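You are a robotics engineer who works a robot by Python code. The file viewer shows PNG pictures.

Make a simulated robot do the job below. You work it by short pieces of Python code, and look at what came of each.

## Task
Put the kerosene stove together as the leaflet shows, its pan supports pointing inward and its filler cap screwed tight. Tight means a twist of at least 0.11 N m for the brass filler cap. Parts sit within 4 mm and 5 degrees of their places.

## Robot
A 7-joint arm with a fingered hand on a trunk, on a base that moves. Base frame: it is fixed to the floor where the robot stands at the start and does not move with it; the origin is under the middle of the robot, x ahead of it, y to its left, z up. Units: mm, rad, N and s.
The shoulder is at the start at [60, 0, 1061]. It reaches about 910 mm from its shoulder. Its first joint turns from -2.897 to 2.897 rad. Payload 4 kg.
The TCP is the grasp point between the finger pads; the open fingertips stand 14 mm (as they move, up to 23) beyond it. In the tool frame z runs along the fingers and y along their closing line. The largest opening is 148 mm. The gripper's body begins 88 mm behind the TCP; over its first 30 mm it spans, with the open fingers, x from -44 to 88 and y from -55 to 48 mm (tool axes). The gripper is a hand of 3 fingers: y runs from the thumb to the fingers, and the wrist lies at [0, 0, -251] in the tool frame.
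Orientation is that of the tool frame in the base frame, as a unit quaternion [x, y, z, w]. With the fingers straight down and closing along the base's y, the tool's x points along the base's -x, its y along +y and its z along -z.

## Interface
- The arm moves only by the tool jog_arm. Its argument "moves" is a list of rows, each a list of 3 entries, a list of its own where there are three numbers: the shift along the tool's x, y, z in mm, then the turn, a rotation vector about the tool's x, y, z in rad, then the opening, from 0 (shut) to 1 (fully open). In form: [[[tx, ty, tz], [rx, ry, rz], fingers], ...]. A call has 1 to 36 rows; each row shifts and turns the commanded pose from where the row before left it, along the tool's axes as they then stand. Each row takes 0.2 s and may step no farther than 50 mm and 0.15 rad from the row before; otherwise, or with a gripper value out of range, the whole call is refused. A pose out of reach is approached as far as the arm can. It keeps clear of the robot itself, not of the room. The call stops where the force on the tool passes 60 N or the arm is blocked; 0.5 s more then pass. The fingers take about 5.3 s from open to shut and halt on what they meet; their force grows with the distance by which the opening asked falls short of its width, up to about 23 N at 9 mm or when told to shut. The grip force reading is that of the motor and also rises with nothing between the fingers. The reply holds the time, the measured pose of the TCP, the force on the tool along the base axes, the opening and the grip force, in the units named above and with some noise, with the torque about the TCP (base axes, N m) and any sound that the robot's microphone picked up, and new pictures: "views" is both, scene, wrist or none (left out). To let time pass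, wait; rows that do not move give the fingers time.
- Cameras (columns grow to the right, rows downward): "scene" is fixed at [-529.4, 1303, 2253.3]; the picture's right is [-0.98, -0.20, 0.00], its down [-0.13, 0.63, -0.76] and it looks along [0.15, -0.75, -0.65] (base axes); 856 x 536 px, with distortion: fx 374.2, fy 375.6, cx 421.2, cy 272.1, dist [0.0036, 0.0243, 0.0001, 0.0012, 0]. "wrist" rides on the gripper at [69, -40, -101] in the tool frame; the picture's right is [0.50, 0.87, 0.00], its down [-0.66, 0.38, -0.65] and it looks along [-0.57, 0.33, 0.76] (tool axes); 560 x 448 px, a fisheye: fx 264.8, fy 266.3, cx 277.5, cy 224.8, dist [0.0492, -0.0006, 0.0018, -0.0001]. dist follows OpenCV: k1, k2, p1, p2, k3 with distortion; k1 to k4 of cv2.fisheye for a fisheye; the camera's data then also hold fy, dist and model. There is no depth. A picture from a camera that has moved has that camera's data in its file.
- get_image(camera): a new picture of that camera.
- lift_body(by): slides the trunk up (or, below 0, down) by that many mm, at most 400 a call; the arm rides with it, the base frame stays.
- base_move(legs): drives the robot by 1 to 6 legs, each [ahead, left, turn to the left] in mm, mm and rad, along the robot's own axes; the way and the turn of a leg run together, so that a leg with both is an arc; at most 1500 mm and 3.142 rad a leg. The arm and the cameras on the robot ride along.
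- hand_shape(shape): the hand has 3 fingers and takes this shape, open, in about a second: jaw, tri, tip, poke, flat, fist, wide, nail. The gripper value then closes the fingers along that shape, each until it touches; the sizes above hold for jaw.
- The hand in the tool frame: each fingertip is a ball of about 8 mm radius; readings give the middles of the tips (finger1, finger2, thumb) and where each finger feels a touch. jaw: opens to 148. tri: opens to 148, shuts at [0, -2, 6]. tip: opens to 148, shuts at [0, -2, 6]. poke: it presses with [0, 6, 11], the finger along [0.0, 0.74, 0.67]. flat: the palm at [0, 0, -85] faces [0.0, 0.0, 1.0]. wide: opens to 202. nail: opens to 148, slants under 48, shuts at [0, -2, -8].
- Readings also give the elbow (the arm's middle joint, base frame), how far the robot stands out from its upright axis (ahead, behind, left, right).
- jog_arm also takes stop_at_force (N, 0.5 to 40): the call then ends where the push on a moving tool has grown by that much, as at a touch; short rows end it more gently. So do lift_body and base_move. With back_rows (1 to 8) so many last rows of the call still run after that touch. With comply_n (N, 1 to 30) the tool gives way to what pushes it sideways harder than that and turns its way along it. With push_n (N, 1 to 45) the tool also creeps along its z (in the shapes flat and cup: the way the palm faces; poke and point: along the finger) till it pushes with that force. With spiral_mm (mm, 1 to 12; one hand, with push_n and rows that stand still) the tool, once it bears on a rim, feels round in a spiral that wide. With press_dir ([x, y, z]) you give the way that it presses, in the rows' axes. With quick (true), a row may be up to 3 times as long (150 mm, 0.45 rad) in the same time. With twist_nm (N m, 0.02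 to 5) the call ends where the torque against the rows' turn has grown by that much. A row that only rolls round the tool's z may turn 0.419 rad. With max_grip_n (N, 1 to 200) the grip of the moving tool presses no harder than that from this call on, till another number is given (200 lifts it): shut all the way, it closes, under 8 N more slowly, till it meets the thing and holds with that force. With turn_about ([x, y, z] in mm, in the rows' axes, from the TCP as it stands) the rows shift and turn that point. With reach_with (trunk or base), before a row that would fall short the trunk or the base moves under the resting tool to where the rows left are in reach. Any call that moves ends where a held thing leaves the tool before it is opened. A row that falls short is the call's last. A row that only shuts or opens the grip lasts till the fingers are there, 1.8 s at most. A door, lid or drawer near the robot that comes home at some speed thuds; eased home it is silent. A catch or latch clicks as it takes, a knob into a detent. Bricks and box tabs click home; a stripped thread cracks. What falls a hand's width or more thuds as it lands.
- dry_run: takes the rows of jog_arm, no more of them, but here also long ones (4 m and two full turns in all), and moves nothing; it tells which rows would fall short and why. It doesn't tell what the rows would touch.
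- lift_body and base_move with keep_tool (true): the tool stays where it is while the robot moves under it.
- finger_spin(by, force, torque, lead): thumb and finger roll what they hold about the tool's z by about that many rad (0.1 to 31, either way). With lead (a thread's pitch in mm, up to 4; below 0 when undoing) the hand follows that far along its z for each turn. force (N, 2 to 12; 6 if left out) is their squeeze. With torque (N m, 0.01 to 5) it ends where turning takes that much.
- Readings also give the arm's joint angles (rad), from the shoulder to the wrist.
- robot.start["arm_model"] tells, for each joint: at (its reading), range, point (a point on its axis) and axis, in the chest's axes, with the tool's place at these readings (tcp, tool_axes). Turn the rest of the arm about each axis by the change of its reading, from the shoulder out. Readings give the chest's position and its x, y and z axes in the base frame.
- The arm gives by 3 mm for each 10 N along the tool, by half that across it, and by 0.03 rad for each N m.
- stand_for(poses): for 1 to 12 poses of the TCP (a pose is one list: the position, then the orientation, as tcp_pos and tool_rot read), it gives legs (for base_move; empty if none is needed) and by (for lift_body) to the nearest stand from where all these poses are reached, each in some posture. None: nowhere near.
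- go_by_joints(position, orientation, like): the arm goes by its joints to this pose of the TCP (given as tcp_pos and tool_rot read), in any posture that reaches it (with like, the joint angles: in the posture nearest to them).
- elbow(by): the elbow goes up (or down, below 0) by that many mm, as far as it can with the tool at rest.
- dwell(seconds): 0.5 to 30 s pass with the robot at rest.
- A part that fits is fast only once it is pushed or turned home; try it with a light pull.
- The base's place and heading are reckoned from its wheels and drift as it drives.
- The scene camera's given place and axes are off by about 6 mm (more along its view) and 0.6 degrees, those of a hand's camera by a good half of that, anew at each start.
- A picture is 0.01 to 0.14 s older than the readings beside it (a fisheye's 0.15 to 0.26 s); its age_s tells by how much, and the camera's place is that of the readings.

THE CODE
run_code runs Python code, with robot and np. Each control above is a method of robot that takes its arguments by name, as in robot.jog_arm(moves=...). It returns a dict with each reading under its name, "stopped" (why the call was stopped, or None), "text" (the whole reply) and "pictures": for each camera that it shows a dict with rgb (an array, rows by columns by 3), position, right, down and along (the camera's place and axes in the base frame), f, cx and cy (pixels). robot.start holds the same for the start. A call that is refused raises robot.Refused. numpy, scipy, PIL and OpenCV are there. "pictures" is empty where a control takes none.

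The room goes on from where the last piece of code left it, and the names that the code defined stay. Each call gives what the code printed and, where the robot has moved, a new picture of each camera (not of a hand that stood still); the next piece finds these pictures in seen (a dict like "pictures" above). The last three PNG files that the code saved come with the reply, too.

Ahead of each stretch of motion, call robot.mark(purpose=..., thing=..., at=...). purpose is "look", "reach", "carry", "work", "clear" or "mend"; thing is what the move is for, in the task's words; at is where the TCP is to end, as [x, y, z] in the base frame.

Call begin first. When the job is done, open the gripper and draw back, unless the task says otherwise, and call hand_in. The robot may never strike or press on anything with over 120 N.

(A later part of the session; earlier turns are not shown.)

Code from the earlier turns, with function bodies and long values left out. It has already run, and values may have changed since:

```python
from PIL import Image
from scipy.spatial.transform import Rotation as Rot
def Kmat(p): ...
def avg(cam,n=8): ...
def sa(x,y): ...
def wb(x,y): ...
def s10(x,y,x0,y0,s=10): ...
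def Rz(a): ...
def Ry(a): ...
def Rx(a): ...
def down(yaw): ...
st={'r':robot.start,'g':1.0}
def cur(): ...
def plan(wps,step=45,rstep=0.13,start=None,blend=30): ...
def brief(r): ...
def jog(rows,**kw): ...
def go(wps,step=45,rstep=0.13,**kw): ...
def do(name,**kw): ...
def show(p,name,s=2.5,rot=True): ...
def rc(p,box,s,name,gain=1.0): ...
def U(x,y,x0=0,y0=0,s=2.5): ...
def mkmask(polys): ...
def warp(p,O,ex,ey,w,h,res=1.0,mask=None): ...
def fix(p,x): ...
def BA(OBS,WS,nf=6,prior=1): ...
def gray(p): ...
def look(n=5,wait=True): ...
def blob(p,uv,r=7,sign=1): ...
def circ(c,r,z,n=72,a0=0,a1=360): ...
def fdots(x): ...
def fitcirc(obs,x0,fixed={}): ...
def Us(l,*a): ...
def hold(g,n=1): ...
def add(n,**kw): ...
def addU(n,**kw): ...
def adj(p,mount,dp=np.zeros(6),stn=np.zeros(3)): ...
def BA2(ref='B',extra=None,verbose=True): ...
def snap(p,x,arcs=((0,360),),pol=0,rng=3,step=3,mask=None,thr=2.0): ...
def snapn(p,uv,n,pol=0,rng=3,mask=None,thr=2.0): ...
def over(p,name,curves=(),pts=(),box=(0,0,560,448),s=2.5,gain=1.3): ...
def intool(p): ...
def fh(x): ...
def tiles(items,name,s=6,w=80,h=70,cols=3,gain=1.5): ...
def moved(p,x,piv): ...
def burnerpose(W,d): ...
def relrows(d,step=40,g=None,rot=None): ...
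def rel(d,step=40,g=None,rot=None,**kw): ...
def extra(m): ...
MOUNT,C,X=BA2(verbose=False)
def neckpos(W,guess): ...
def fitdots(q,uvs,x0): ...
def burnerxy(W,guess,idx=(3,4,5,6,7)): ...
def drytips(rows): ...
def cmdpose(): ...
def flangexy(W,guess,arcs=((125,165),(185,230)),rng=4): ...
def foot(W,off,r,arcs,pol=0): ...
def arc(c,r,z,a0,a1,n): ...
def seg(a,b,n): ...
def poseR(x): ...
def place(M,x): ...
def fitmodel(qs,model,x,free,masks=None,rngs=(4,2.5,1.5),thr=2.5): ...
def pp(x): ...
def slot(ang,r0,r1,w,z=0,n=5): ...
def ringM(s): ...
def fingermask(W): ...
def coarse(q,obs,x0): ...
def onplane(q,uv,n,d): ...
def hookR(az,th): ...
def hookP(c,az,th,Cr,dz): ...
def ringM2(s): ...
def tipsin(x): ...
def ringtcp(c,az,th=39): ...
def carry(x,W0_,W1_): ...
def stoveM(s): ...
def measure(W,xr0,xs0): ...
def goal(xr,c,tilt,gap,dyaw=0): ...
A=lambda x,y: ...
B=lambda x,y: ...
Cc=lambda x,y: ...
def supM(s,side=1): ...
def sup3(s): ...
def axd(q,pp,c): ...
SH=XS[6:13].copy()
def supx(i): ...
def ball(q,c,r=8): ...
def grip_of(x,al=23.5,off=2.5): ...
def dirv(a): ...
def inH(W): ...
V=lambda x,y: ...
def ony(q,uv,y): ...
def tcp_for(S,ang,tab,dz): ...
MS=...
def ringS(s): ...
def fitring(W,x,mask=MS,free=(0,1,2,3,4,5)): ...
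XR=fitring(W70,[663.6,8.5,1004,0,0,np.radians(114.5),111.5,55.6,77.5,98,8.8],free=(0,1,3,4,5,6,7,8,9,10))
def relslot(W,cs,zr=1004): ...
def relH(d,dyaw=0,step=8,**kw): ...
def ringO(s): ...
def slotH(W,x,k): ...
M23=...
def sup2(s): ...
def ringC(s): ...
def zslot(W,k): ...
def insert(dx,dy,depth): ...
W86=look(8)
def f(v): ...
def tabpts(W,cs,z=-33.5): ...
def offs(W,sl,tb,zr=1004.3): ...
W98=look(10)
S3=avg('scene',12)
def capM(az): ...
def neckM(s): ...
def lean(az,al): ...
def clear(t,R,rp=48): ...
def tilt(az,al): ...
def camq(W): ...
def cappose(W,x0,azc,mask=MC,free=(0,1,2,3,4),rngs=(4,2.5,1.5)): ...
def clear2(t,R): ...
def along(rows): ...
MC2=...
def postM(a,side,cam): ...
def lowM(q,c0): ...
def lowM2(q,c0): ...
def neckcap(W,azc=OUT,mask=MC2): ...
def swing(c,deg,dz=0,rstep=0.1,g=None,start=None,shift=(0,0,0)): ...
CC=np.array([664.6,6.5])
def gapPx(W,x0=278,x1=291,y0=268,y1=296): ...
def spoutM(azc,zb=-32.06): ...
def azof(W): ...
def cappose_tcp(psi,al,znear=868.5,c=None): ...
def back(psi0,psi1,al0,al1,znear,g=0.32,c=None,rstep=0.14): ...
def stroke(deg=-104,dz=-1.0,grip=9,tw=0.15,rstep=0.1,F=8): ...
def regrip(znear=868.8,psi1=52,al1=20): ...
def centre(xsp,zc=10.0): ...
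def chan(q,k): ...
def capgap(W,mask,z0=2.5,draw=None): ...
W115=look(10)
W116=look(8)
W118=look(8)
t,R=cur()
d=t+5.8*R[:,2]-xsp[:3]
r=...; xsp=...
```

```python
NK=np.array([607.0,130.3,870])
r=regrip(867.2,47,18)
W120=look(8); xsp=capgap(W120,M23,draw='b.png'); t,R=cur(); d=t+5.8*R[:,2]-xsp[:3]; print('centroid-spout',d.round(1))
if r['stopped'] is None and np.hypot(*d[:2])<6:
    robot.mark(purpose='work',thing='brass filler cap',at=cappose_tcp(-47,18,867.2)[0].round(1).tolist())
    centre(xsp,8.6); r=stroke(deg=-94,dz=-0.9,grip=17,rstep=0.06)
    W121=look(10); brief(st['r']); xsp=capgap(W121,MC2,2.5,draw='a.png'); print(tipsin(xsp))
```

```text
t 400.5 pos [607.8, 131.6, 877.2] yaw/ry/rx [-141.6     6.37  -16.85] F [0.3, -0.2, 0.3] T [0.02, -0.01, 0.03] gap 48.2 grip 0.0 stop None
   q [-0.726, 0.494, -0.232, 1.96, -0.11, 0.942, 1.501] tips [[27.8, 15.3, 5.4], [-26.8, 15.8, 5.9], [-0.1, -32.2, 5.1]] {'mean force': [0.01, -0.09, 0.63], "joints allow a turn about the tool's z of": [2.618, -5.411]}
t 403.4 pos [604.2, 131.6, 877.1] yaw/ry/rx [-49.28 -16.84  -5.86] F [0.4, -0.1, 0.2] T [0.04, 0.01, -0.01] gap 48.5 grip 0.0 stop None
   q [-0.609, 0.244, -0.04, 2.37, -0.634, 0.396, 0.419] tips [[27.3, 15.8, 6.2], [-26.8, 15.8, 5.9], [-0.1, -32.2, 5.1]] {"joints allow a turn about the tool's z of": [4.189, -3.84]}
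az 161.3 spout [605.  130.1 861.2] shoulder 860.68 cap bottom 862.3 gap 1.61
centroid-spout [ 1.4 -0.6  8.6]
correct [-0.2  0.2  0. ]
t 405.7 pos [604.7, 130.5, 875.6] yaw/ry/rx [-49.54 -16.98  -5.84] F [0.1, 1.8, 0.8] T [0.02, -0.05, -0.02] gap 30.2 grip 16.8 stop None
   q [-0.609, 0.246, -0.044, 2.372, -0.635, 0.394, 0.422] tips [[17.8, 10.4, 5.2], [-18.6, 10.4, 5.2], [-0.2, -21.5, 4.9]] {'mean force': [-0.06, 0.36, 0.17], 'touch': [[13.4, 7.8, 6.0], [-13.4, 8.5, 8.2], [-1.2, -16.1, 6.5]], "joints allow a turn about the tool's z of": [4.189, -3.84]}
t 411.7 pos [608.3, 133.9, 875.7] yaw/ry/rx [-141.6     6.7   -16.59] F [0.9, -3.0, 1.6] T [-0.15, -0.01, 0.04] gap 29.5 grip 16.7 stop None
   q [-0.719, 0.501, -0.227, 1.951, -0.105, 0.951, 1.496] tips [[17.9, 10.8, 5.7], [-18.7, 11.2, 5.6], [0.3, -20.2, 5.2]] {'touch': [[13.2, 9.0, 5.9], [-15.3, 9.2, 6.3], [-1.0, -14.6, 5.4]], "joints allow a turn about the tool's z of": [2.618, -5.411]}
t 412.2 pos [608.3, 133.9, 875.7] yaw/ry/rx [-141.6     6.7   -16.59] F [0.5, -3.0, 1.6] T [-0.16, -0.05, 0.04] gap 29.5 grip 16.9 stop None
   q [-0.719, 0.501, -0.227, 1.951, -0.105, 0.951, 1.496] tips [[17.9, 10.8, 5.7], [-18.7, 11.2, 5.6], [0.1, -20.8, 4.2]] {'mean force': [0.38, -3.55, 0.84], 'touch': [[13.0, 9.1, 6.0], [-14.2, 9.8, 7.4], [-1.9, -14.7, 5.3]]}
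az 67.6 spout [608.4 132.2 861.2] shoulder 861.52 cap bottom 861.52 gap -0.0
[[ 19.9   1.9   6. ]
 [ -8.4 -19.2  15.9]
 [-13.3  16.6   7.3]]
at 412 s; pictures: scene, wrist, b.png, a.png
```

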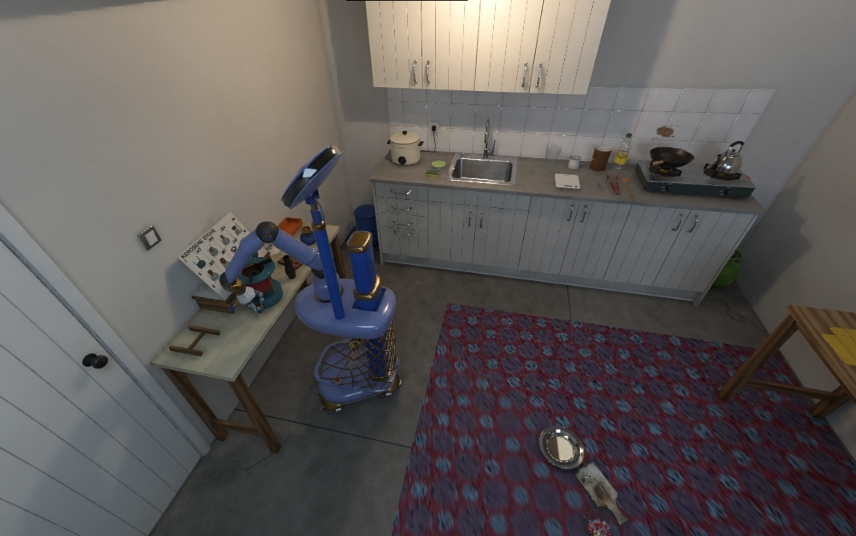

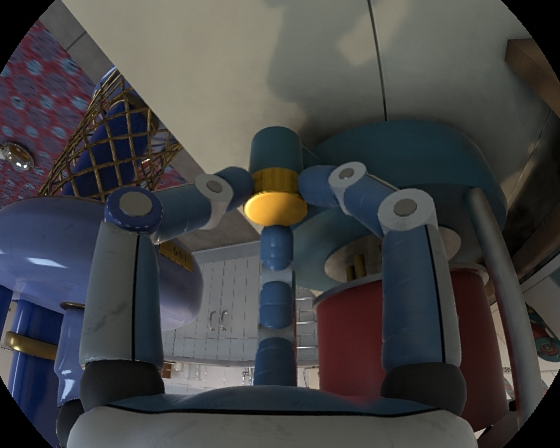

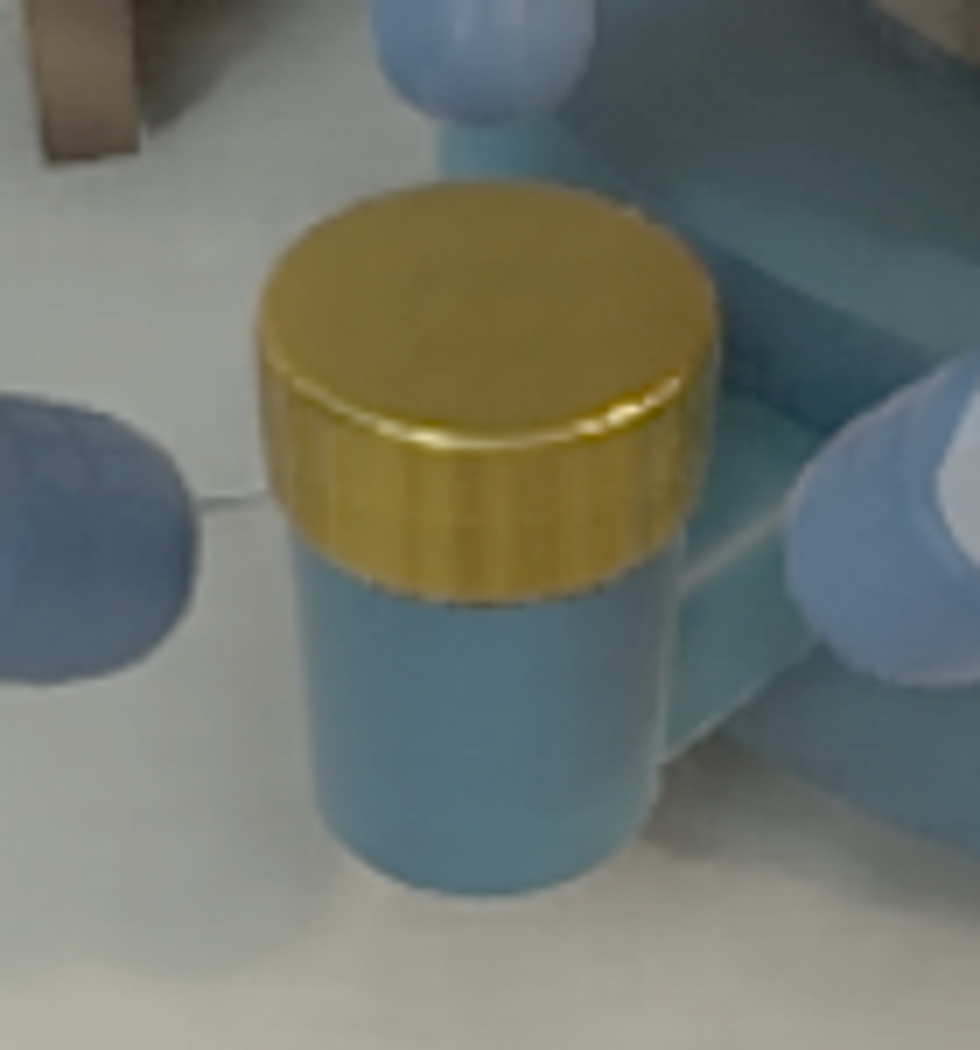

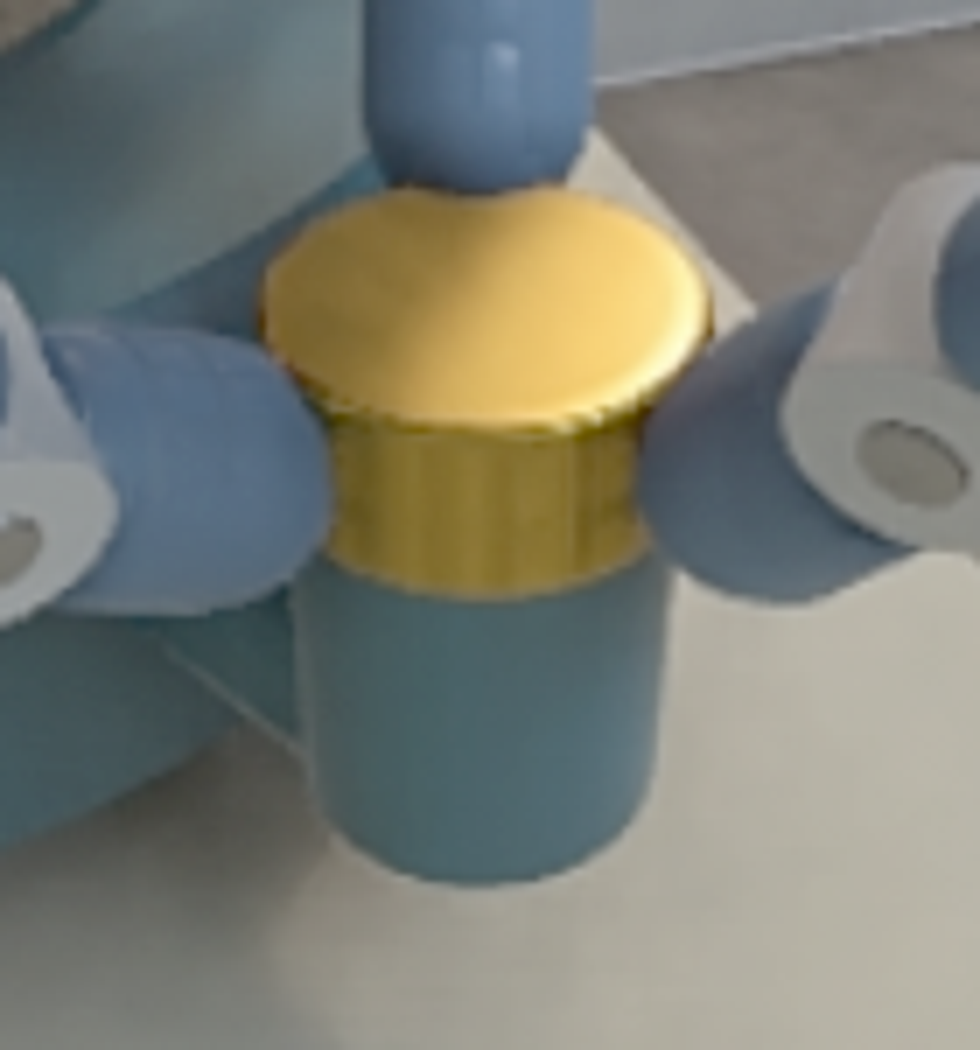

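```python
r=regrip(866.6,47,18)
W122=look(8); xsp=capgap(W122,M23,draw='b.png'); t,R=cur(); d=t+5.8*R[:,2]-xsp[:3]; print('centroid-spout',d.round(1))
if r['stopped'] is None and np.hypot(*d[:2])<6:
    robot.mark(purpose='work',thing='brass filler cap',at=cappose_tcp(-47,18,866.6)[0].round(1).tolist())
    centre(xsp,8.2); r=stroke(deg=-94,dz=-0.9,grip=17,rstep=0.055)
    W123=look(10); brief(st['r']); xsp=capgap(W123,MC2,2.5,draw='a.png'); print(tipsin(xsp))
```

```text
t 413.6 pos [608.2, 134.1, 876.2] yaw/ry/rx [-141.6     6.7   -16.59] F [0.2, 0.3, -0.2] T [-0.03, 0.0, 0.0] gap 46.3 grip 0.1 stop None
   q [-0.719, 0.501, -0.225, 1.951, -0.103, 0.951, 1.496] tips [[26.7, 16.2, 6.3], [-27.7, 16.6, 6.1], [0.1, -30.6, 6.6]] {'mean force': [0.05, -1.1, 0.62], "joints allow a turn about the tool's z of": [2.618, -5.411]}
t 416.5 pos [604.6, 129.4, 874.5] yaw/ry/rx [-49.71 -17.08  -5.92] F [0.1, 0.6, -0.3] T [0.01, 0.0, -0.02] gap 46.5 grip 0.1 stop None
   q [-0.614, 0.251, -0.045, 2.374, -0.648, 0.393, 0.442] tips [[26.7, 16.2, 6.3], [-27.7, 16.6, 6.1], [0.1, -30.6, 6.6]] {"joints allow a turn about the tool's z of": [4.189, -3.84]}
az 161.1 spout [605.6 132.  861.2] shoulder 861.42 cap bottom 862.0 gap 0.58
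centroid-spout [1.1 0.2 8.3]
correct [ 0.2 -0.6 -0.1]
t 418.8 pos [605.2, 132.3, 874.7] yaw/ry/rx [-49.67 -17.02  -6.01] F [1.0, -1.2, 0.5] T [0.01, 0.0, -0.02] gap 27.8 grip 12.1 stop None
   q [-0.611, 0.251, -0.044, 2.368, -0.642, 0.396, 0.435] tips [[17.5, 11.6, 5.4], [-19.1, 10.9, 5.5], [0.0, -20.9, 6.0]] {'mean force': [0.21, -0.45, 0.1], 'touch': [[14.6, 7.0, 6.7], [-13.9, 8.2, 6.6], [0.0, -16.0, 6.4]], "joints allow a turn about the tool's z of": [4.189, -3.84]}
t 424.5 pos [606.6, 131.9, 873.9] yaw/ry/rx [-113.9    -1.83  -17.35] F [-0.4, -0.4, 1.1] T [-0.01, 0.04, 0.18] gap 26.7 grip 17.2 stop stopped in row 22: the torque grew by the amount asked; the commanded pose is now the measured one
   q [-0.726, 0.428, -0.162, 2.075, -0.284, 0.805, 1.201] tips [[19.2, 10.0, 4.7], [-17.6, 10.9, 5.2], [0.0, -20.9, 6.0]] {'touch': [[15.5, 6.4, 5.8], [-14.5, 9.2, 5.3], [0.9, -15.3, 6.1]], "joints allow a turn about the tool's z of": [2.967, -4.887], 'stopped in row 22': 'the torque grew by the amount asked; the commanded pose is now the measured one'}
t 425.0 pos [606.6, 132.0, 873.9] yaw/ry/rx [-113.64   -1.87  -17.34] F [-0.1, 0.3, -0.8] T [0.06, 0.04, 0.14] gap 26.7 grip 16.8 stop None
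   q [-0.726, 0.428, -0.162, 2.075, -0.284, 0.805, 1.199] tips [[19.2, 10.0, 4.7], [-17.6, 10.9, 5.2], [0.0, -20.9, 6.0]] {'mean force': [-0.32, -0.4, 0.31], 'touch': [[14.6, 7.9, 5.7], [-14.2, 8.3, 4.7], [0.7, -16.2, 5.9]]}
az 96.2 spout [607.4 132.4 861.2] shoulder 861.04 cap bottom 861.35 gap 0.31
[[ 16.2  11.3   4.7]
 [  2.3 -21.5  13.9]
 [-19.7   5.6   3.9]]
at 425 s; pictures: scene, wrist, b.png, a.png
```

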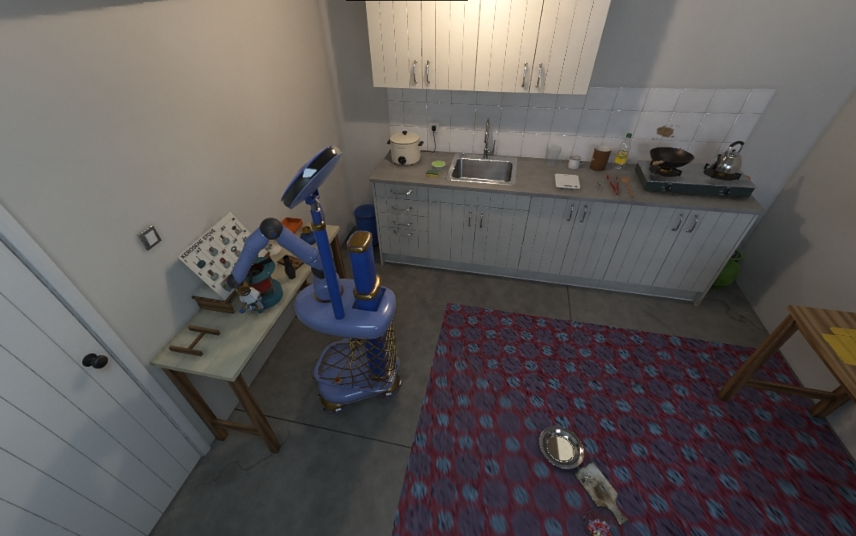

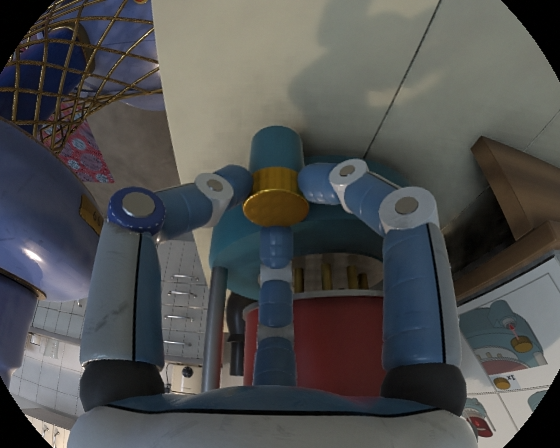

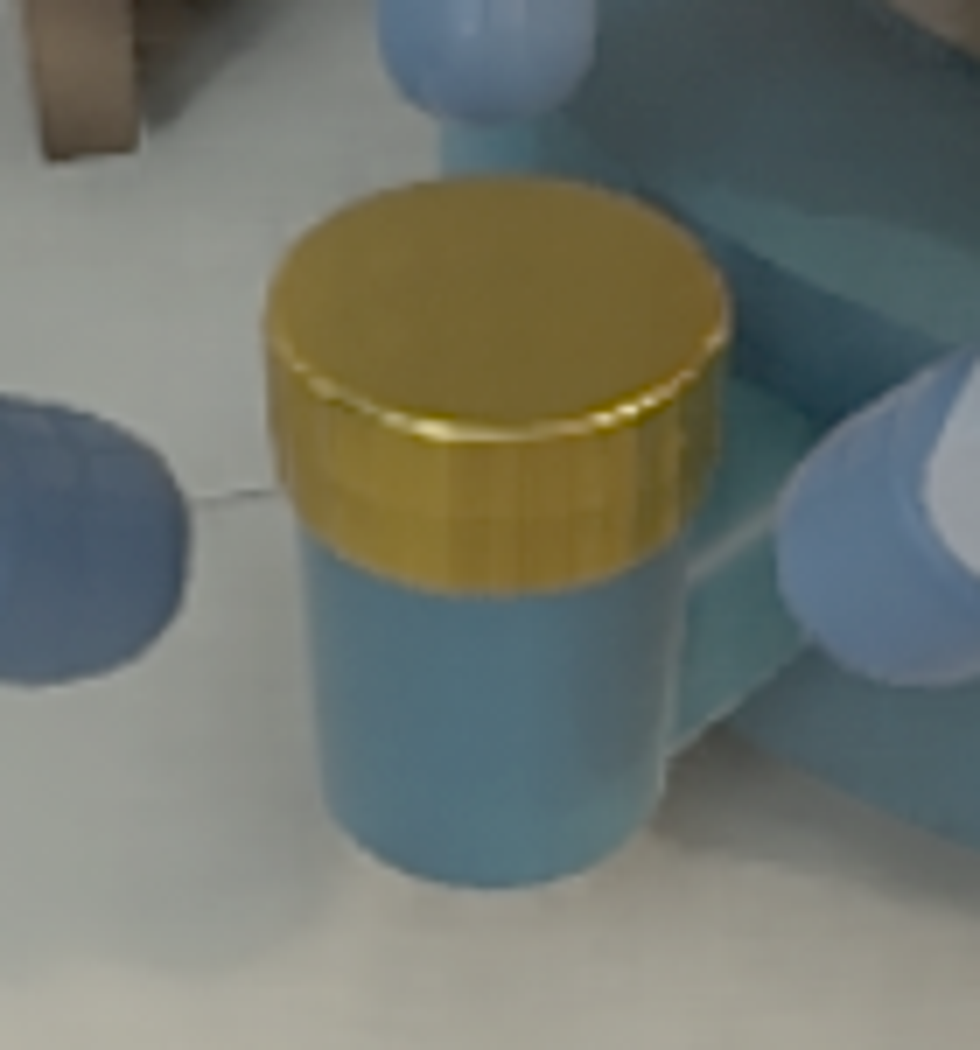

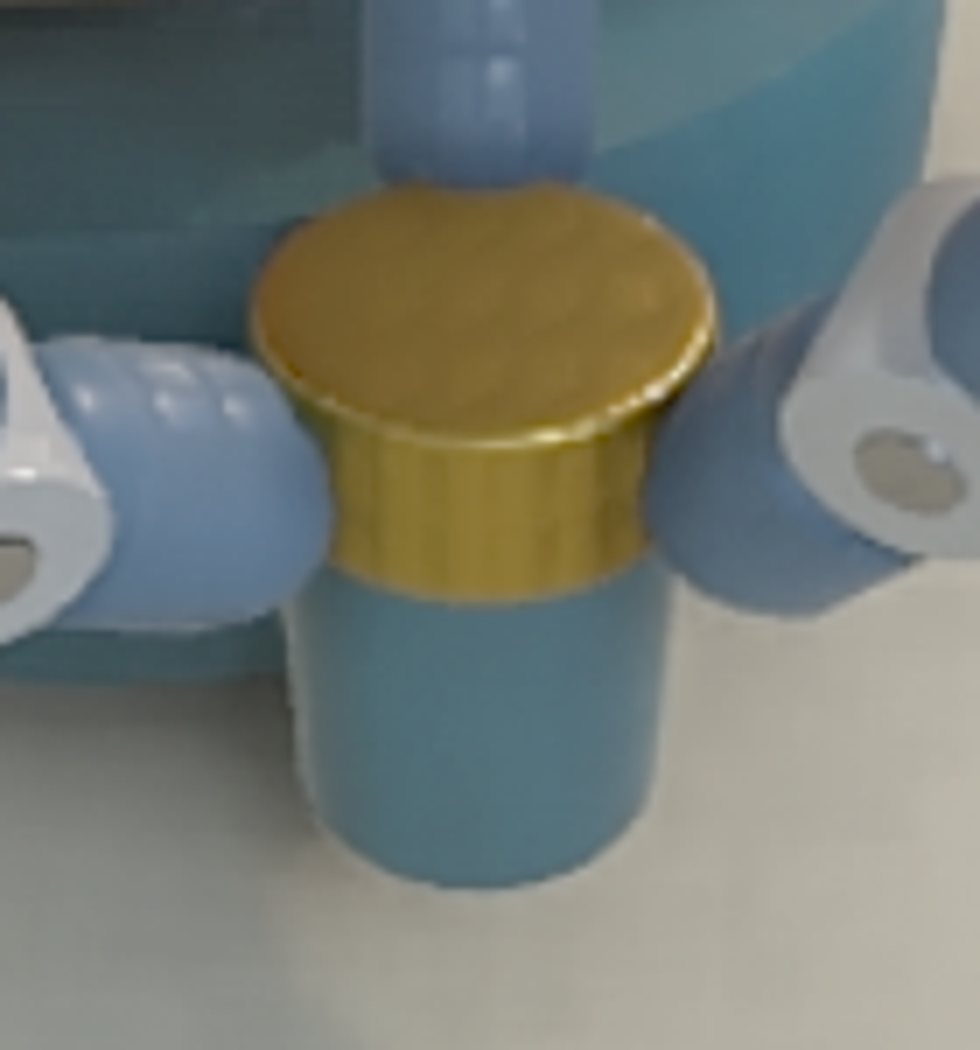

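```python
def twist(n=3):
    T=[]
    for i in range(n): st['r']=robot.dwell(seconds=0.5); T.append(st['r']['ft_torque'][2])
    print('twist',T,np.mean(T).round(3))
twist(2)
t,R=cur(); r=jog(swing(t+5.8*R[:,2],-7,0,0.016),twist_nm=0.07,stop_at_force=8)
twist(3); print(np.degrees(Rot.from_matrix(cur()[1]@R.T).as_rotvec()))
```

```text
twist [0.17, 0.14] 0.155
t 427.9 pos [606.6, 132.0, 873.8] yaw/ry/rx [-120.17    0.06  -17.42] F [0.1, 0.9, 0.3] T [0.07, 0.06, 0.22] gap 27.0 grip 17.3 stop None
   q [-0.724, 0.445, -0.176, 2.047, -0.243, 0.838, 1.265] tips [[18.9, 10.1, 5.1], [-17.2, 10.2, 6.6], [0.0, -20.9, 6.0]] {'touch': [[14.9, 7.6, 5.9], [-14.1, 8.2, 4.0], [1.0, -15.8, 6.0]], "joints allow a turn about the tool's z of": [2.967, -5.061]}
twist [0.2, 0.23, 0.2] 0.21
[ 0.112 -0.031 -6.656]
at 429 s; pictures: scene, wrist
```

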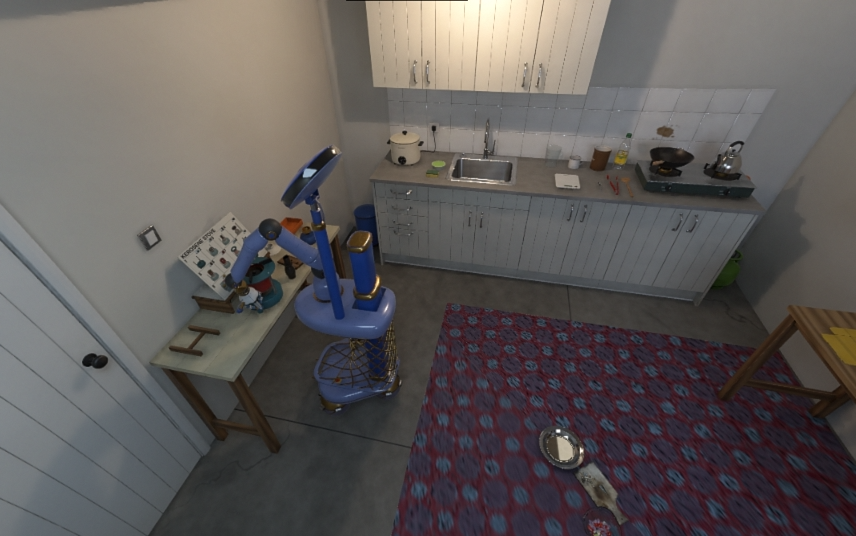

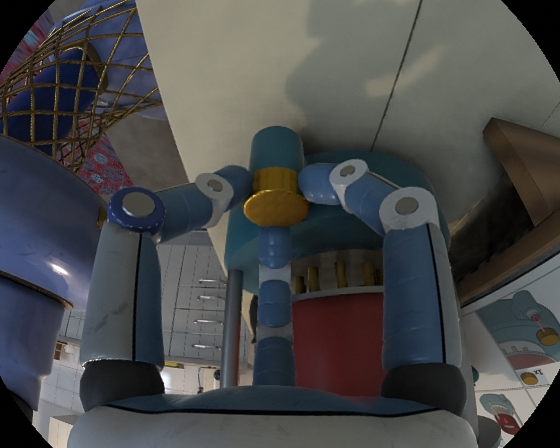

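```python
t,R=cur(); o=dirv(110); N0=np.r_[NK[:2],0]; end=N0+105*o+[0,0,1035]
robot.mark(purpose='clear',thing='brass filler cap',at=end.round(0).tolist())
jog(hold(0.32,1)); W124=look(8); xsp=capgap(W124,M23,draw='a.png'); cappose(W124,np.r_[xsp[:2],861.3,0,0,0,15.66,13.3],azof(W124),M23)
t,R=cur(); p1=t-20*R[:,2]+4*o
rows=plan([(p1,None)],step=10)+plan([(N0+45*o+[0,0,908],None),(N0+90*o+[0,0,950],lean(100,11)),(end,lean(110,3))],step=25,start=(p1,R))
cl=[float(clear2(*p)) for p in along(rows)]; print(cl); dr=robot.dry_run(moves=rows)['text']; print(dr)
if dr.startswith('every') and min(cl)>9:
    jog(rows); W125=look(12); show(W125,'b.png')
    S4=avg('scene',10); Image.fromarray(S4['rgb']).crop((150,195,350,385)).resize((1200,1140),Image.BICUBIC).save('c.png')
```

```text
t 430.8 pos [606.7, 132.0, 873.7] yaw/ry/rx [-120.42    0.14  -17.57] F [0.5, -0.4, -0.2] T [-0.03, 0.0, 0.01] gap 45.8 grip 0.2 stop None
   q [-0.726, 0.447, -0.176, 2.046, -0.241, 0.84, 1.271] tips [[27.2, 16.2, 5.4], [-28.3, 15.5, 7.0], [-0.5, -31.7, 5.8]] {'mean force': [0.05, -0.06, 0.43], "joints allow a turn about the tool's z of": [2.967, -5.061]}
az 89.5 spout [607.6 132.3 861.2] shoulder 861.01 cap bottom 861.19 gap 0.18
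cap [607.3 131.9 861. ] tilt [-0.  1.] e 0.15 | in hand [  0.6   3.7 -12.1] lean 17.5 side 1.0
[13.6, 14.9, 16.1, 30.8, 38.6, 45.3, 57.3, 63.6, 70.7, 77.4, 86.3]
every row is in reach
fingertips at the last pose, as now bent (base frame): [[592.0, 252.0, 1029.0], [582.0, 198.0, 1031.0], [540.0, 234.0, 1030.0]]
t 434.0 pos [573.5, 229.2, 1036.5] yaw/ry/rx [-100.26   -1.12   -2.95] F [-0.6, -0.4, -0.7] T [0.02, -0.02, 0.02] gap 45.9 grip 0.0 stop None
   q [-0.737, 0.138, -0.033, 1.859, -0.052, 1.164, 0.904] tips [[27.2, 16.2, 5.4], [-27.5, 15.9, 7.0], [-0.5, -31.7, 5.8]] {"joints allow a turn about the tool's z of": [2.094, -4.014]}
at 434 s; pictures: scene, wrist, a.png, b.png, c.png
```

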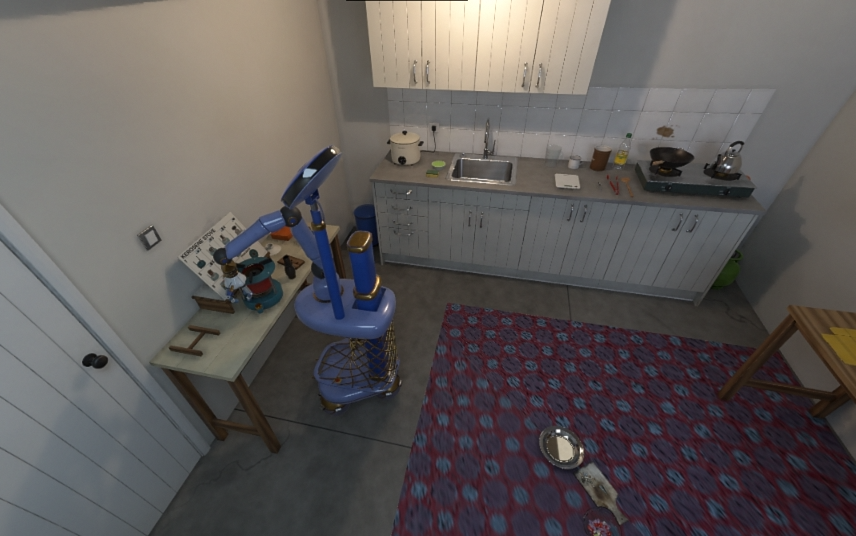

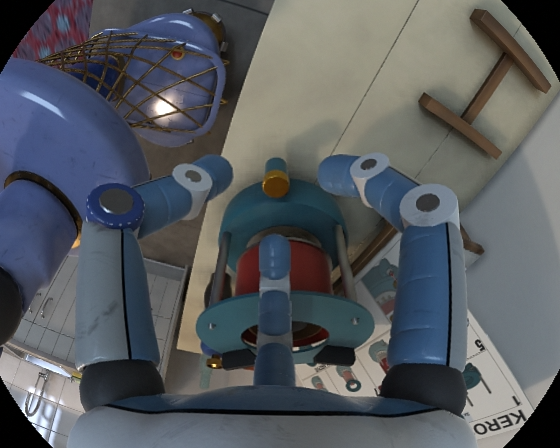

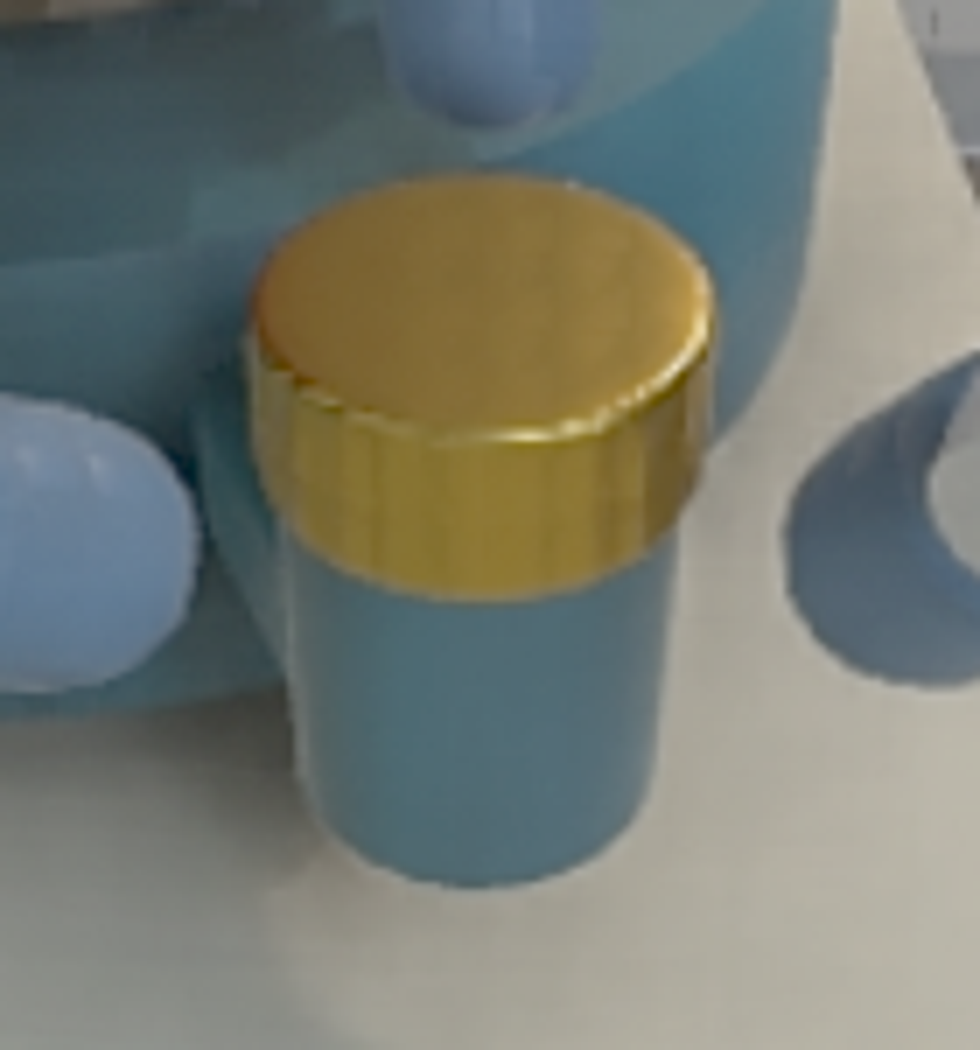

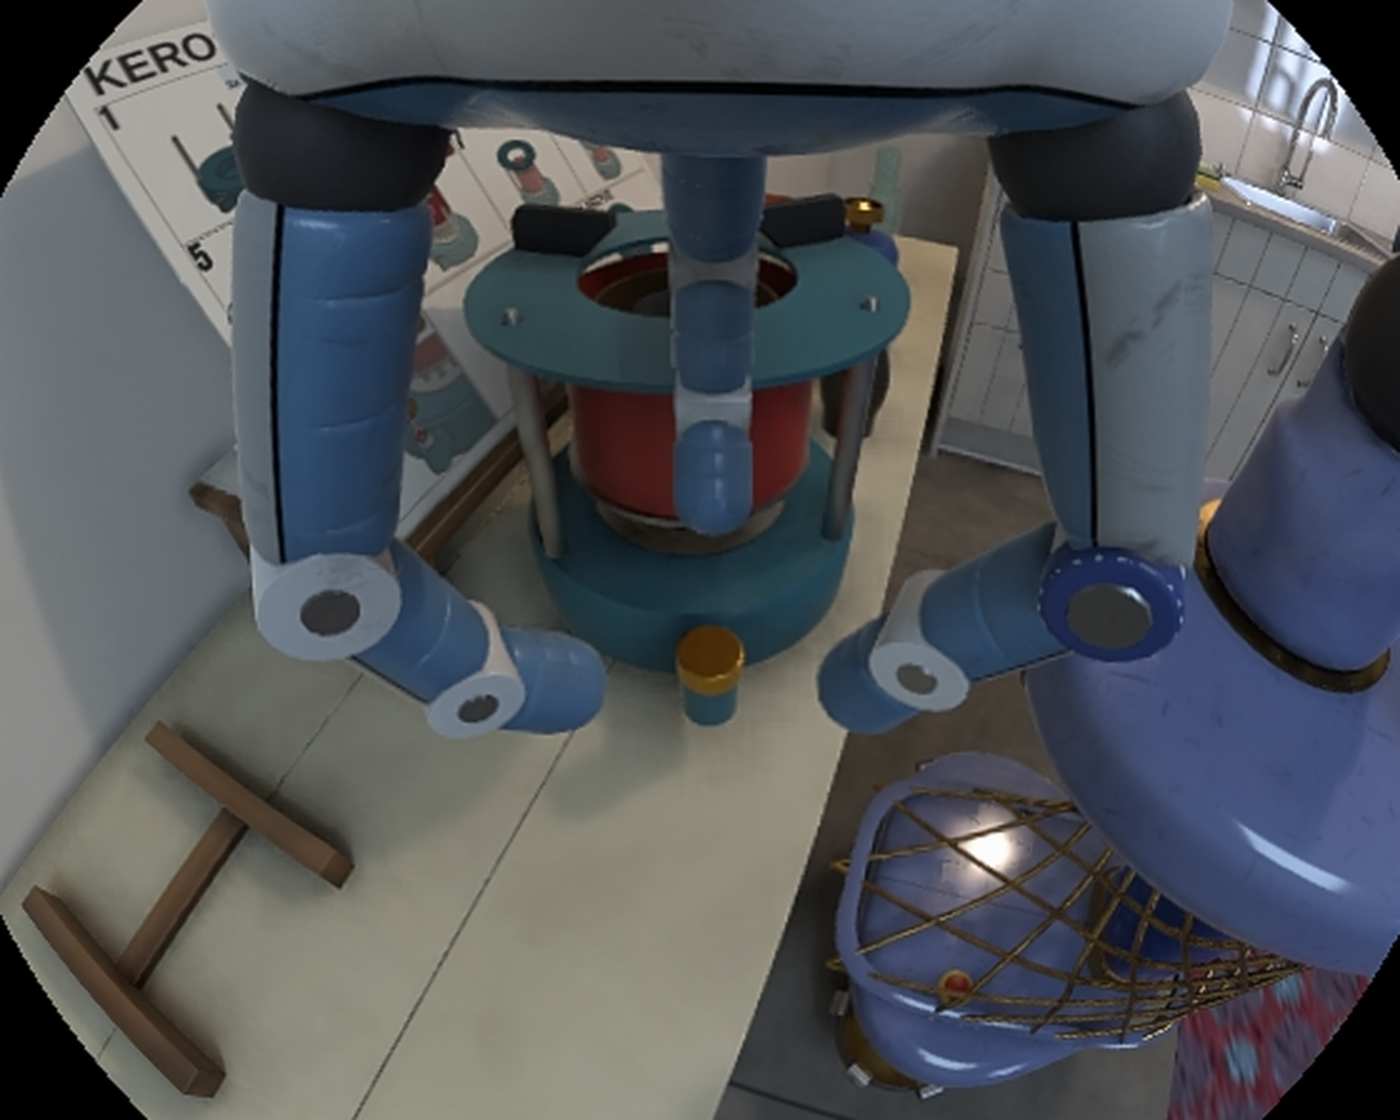

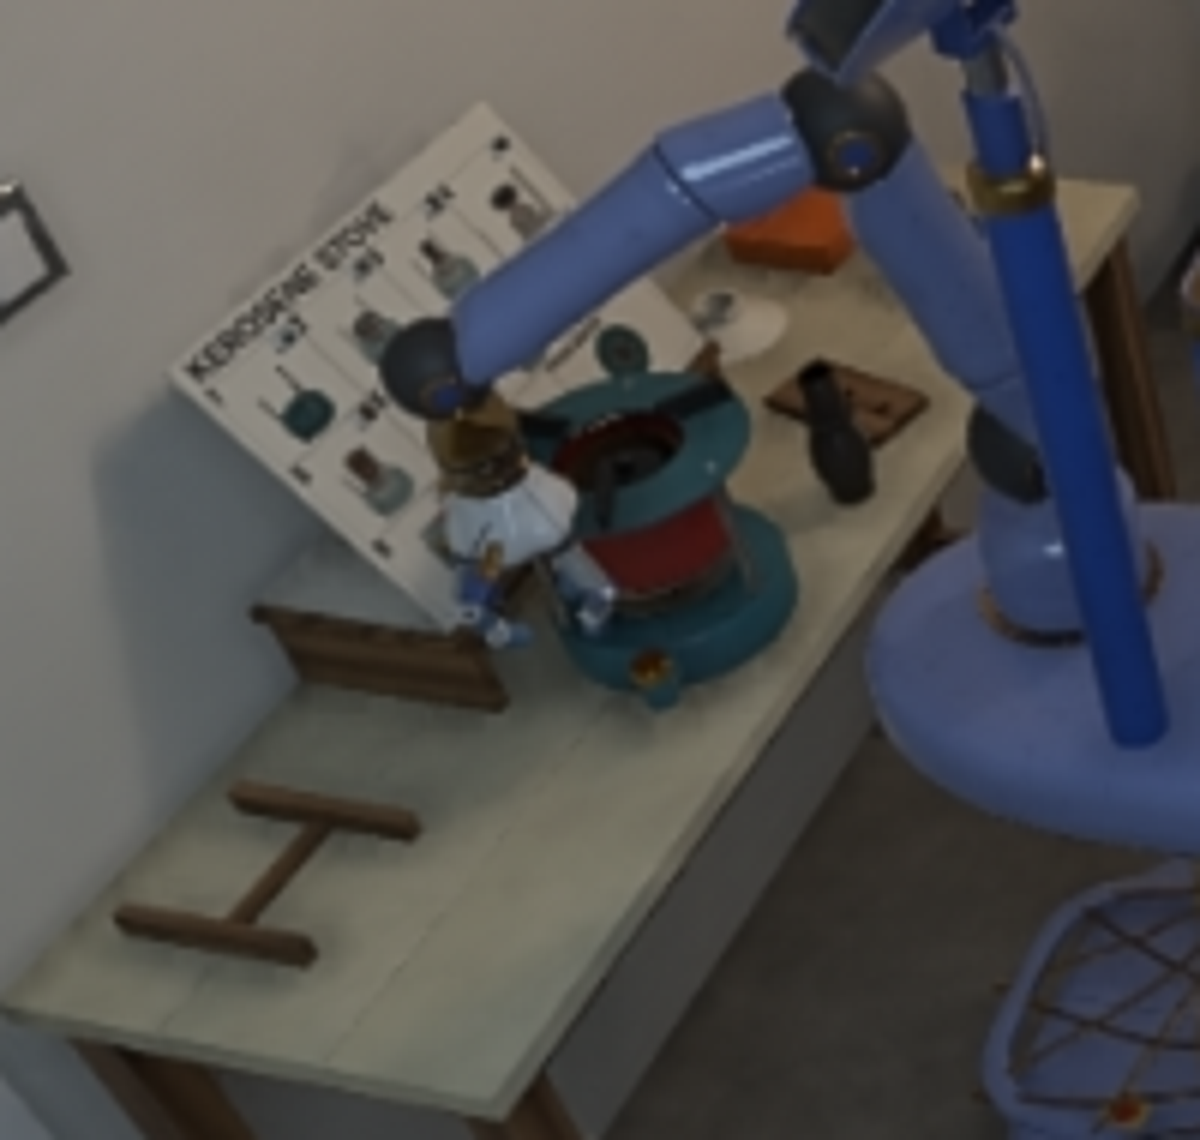

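```python
def supAny(q,x0):
    side=np.sign((poseR(x0).T@(q['position']-x0[:3]))[1]); return lambda s:supM(s,side)
for W,nm,ks in ((W98,'a.png',(0,2)),(W86,None,(1,2)),(W125,'b.png',(1,2))):
    q=fix(W,MOUNT); x0=XR[:8].copy(); x0[:2]=CC; x0[3:5]=0; xr,e,P=fitmodel(q,ringC,x0,(0,1,2,3,4) if W is not W125 else (0,1,2),MS&M23,(6,3,1.5)); print('ring',xr[:3].round(1),np.degrees(xr[3:5]).round(1)); cur_=[place(ringC(xr[6:]),xr)[0][::3]]
    for k in range(3):
        a=114.5+120*k; x0=np.r_[xr[:3]+107*dirv(a),0,0,np.radians(a-180),SH]; m=supAny(q,x0); cur_.append(place(m(SH),x0)[0])
    if W is W125:
        cur_+= [circ(xr,67.6,898,30,20,200),circ(xr,103,860,30,20,200)]
    if nm: over(q,nm,cur_,[],(30,170,360,448) if W is W98 else (170,60,380,300),3.6 if W is W98 else 5,1.9)
Image.fromarray(np.hstack([np.array(Image.fromarray(s['rgb']).crop((222,245,307,320)).resize((680,600),Image.BICUBIC)) for s in (S3,S4)])).save('c.png')
```

```text
ring [ 665.1    5.3 1003.9] [-0.3 -0.1]
ring [ 660.6    6.  1003.6] [-0.2  0.2]
ring [ 665.     7.5 1003.8] [0. 0.]
at 434 s; pictures: a.png, b.png, c.png
```

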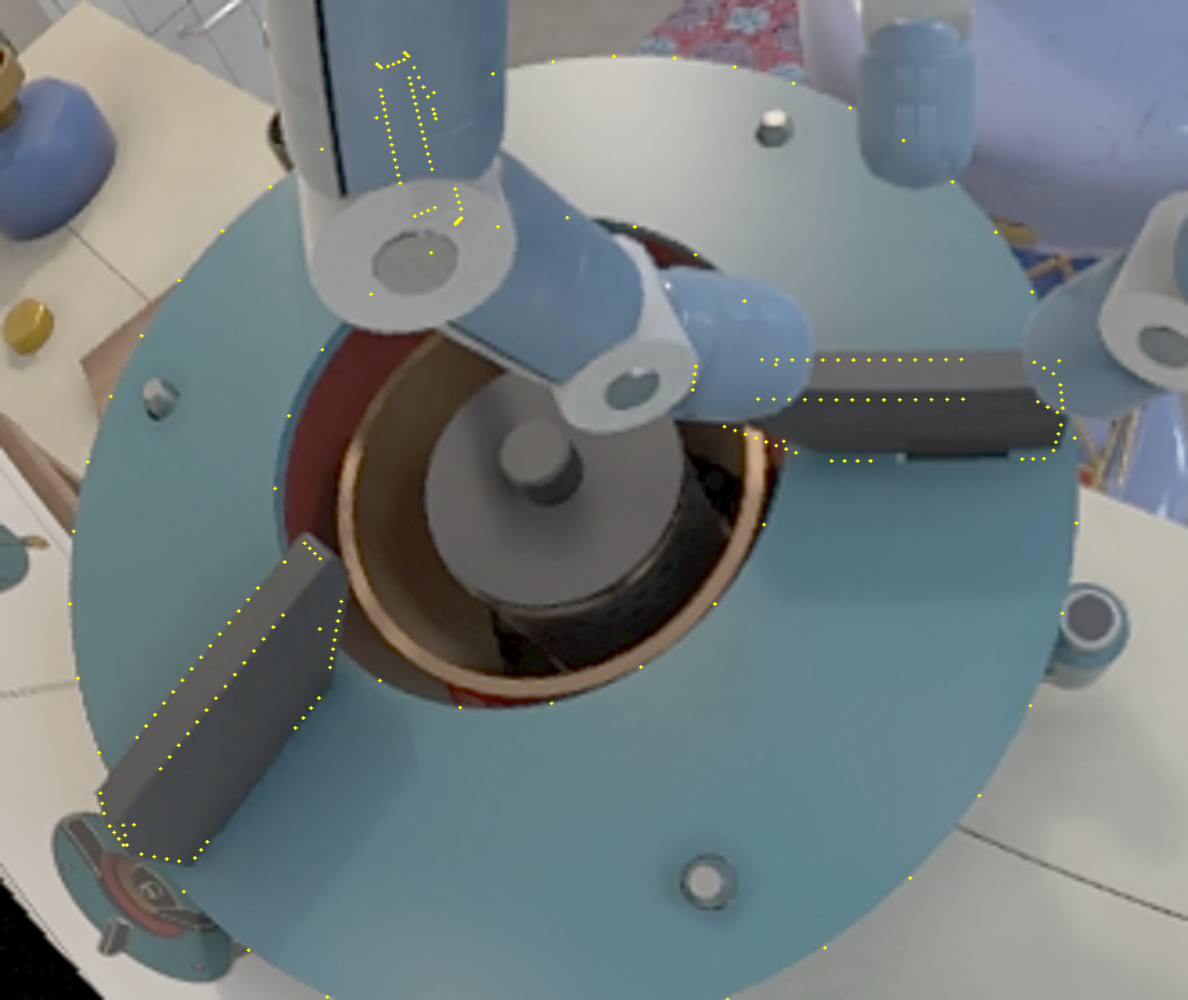

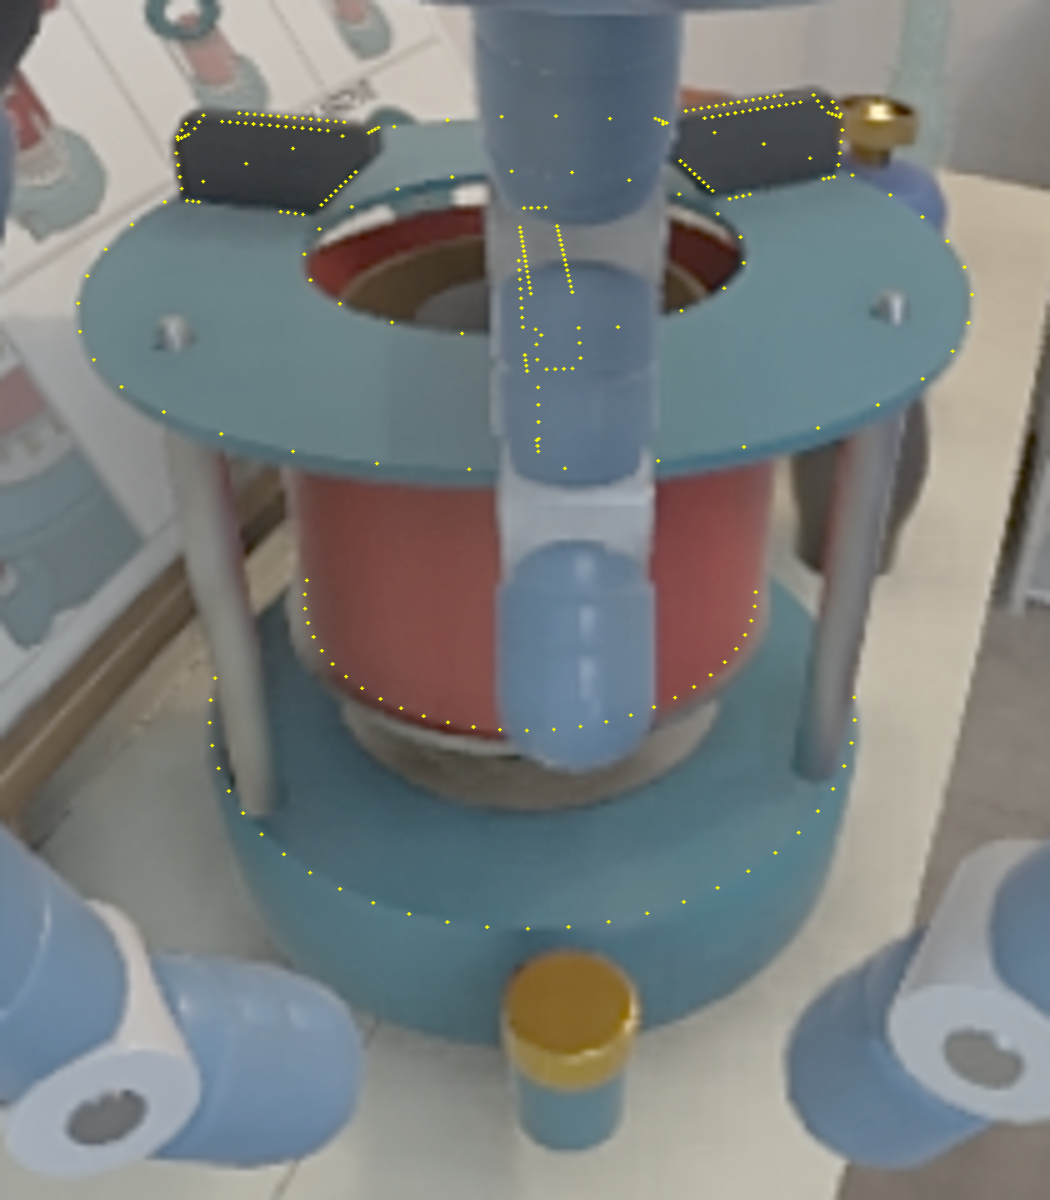

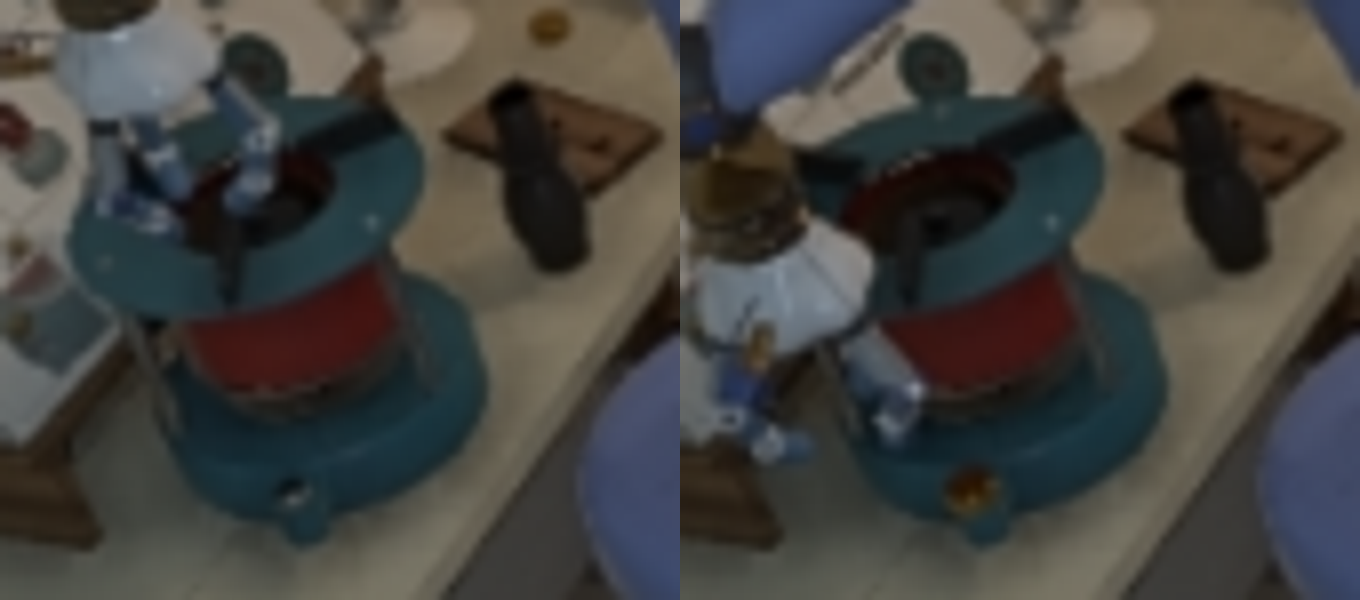

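Request:
hand_in()

```text
Handed in.
```

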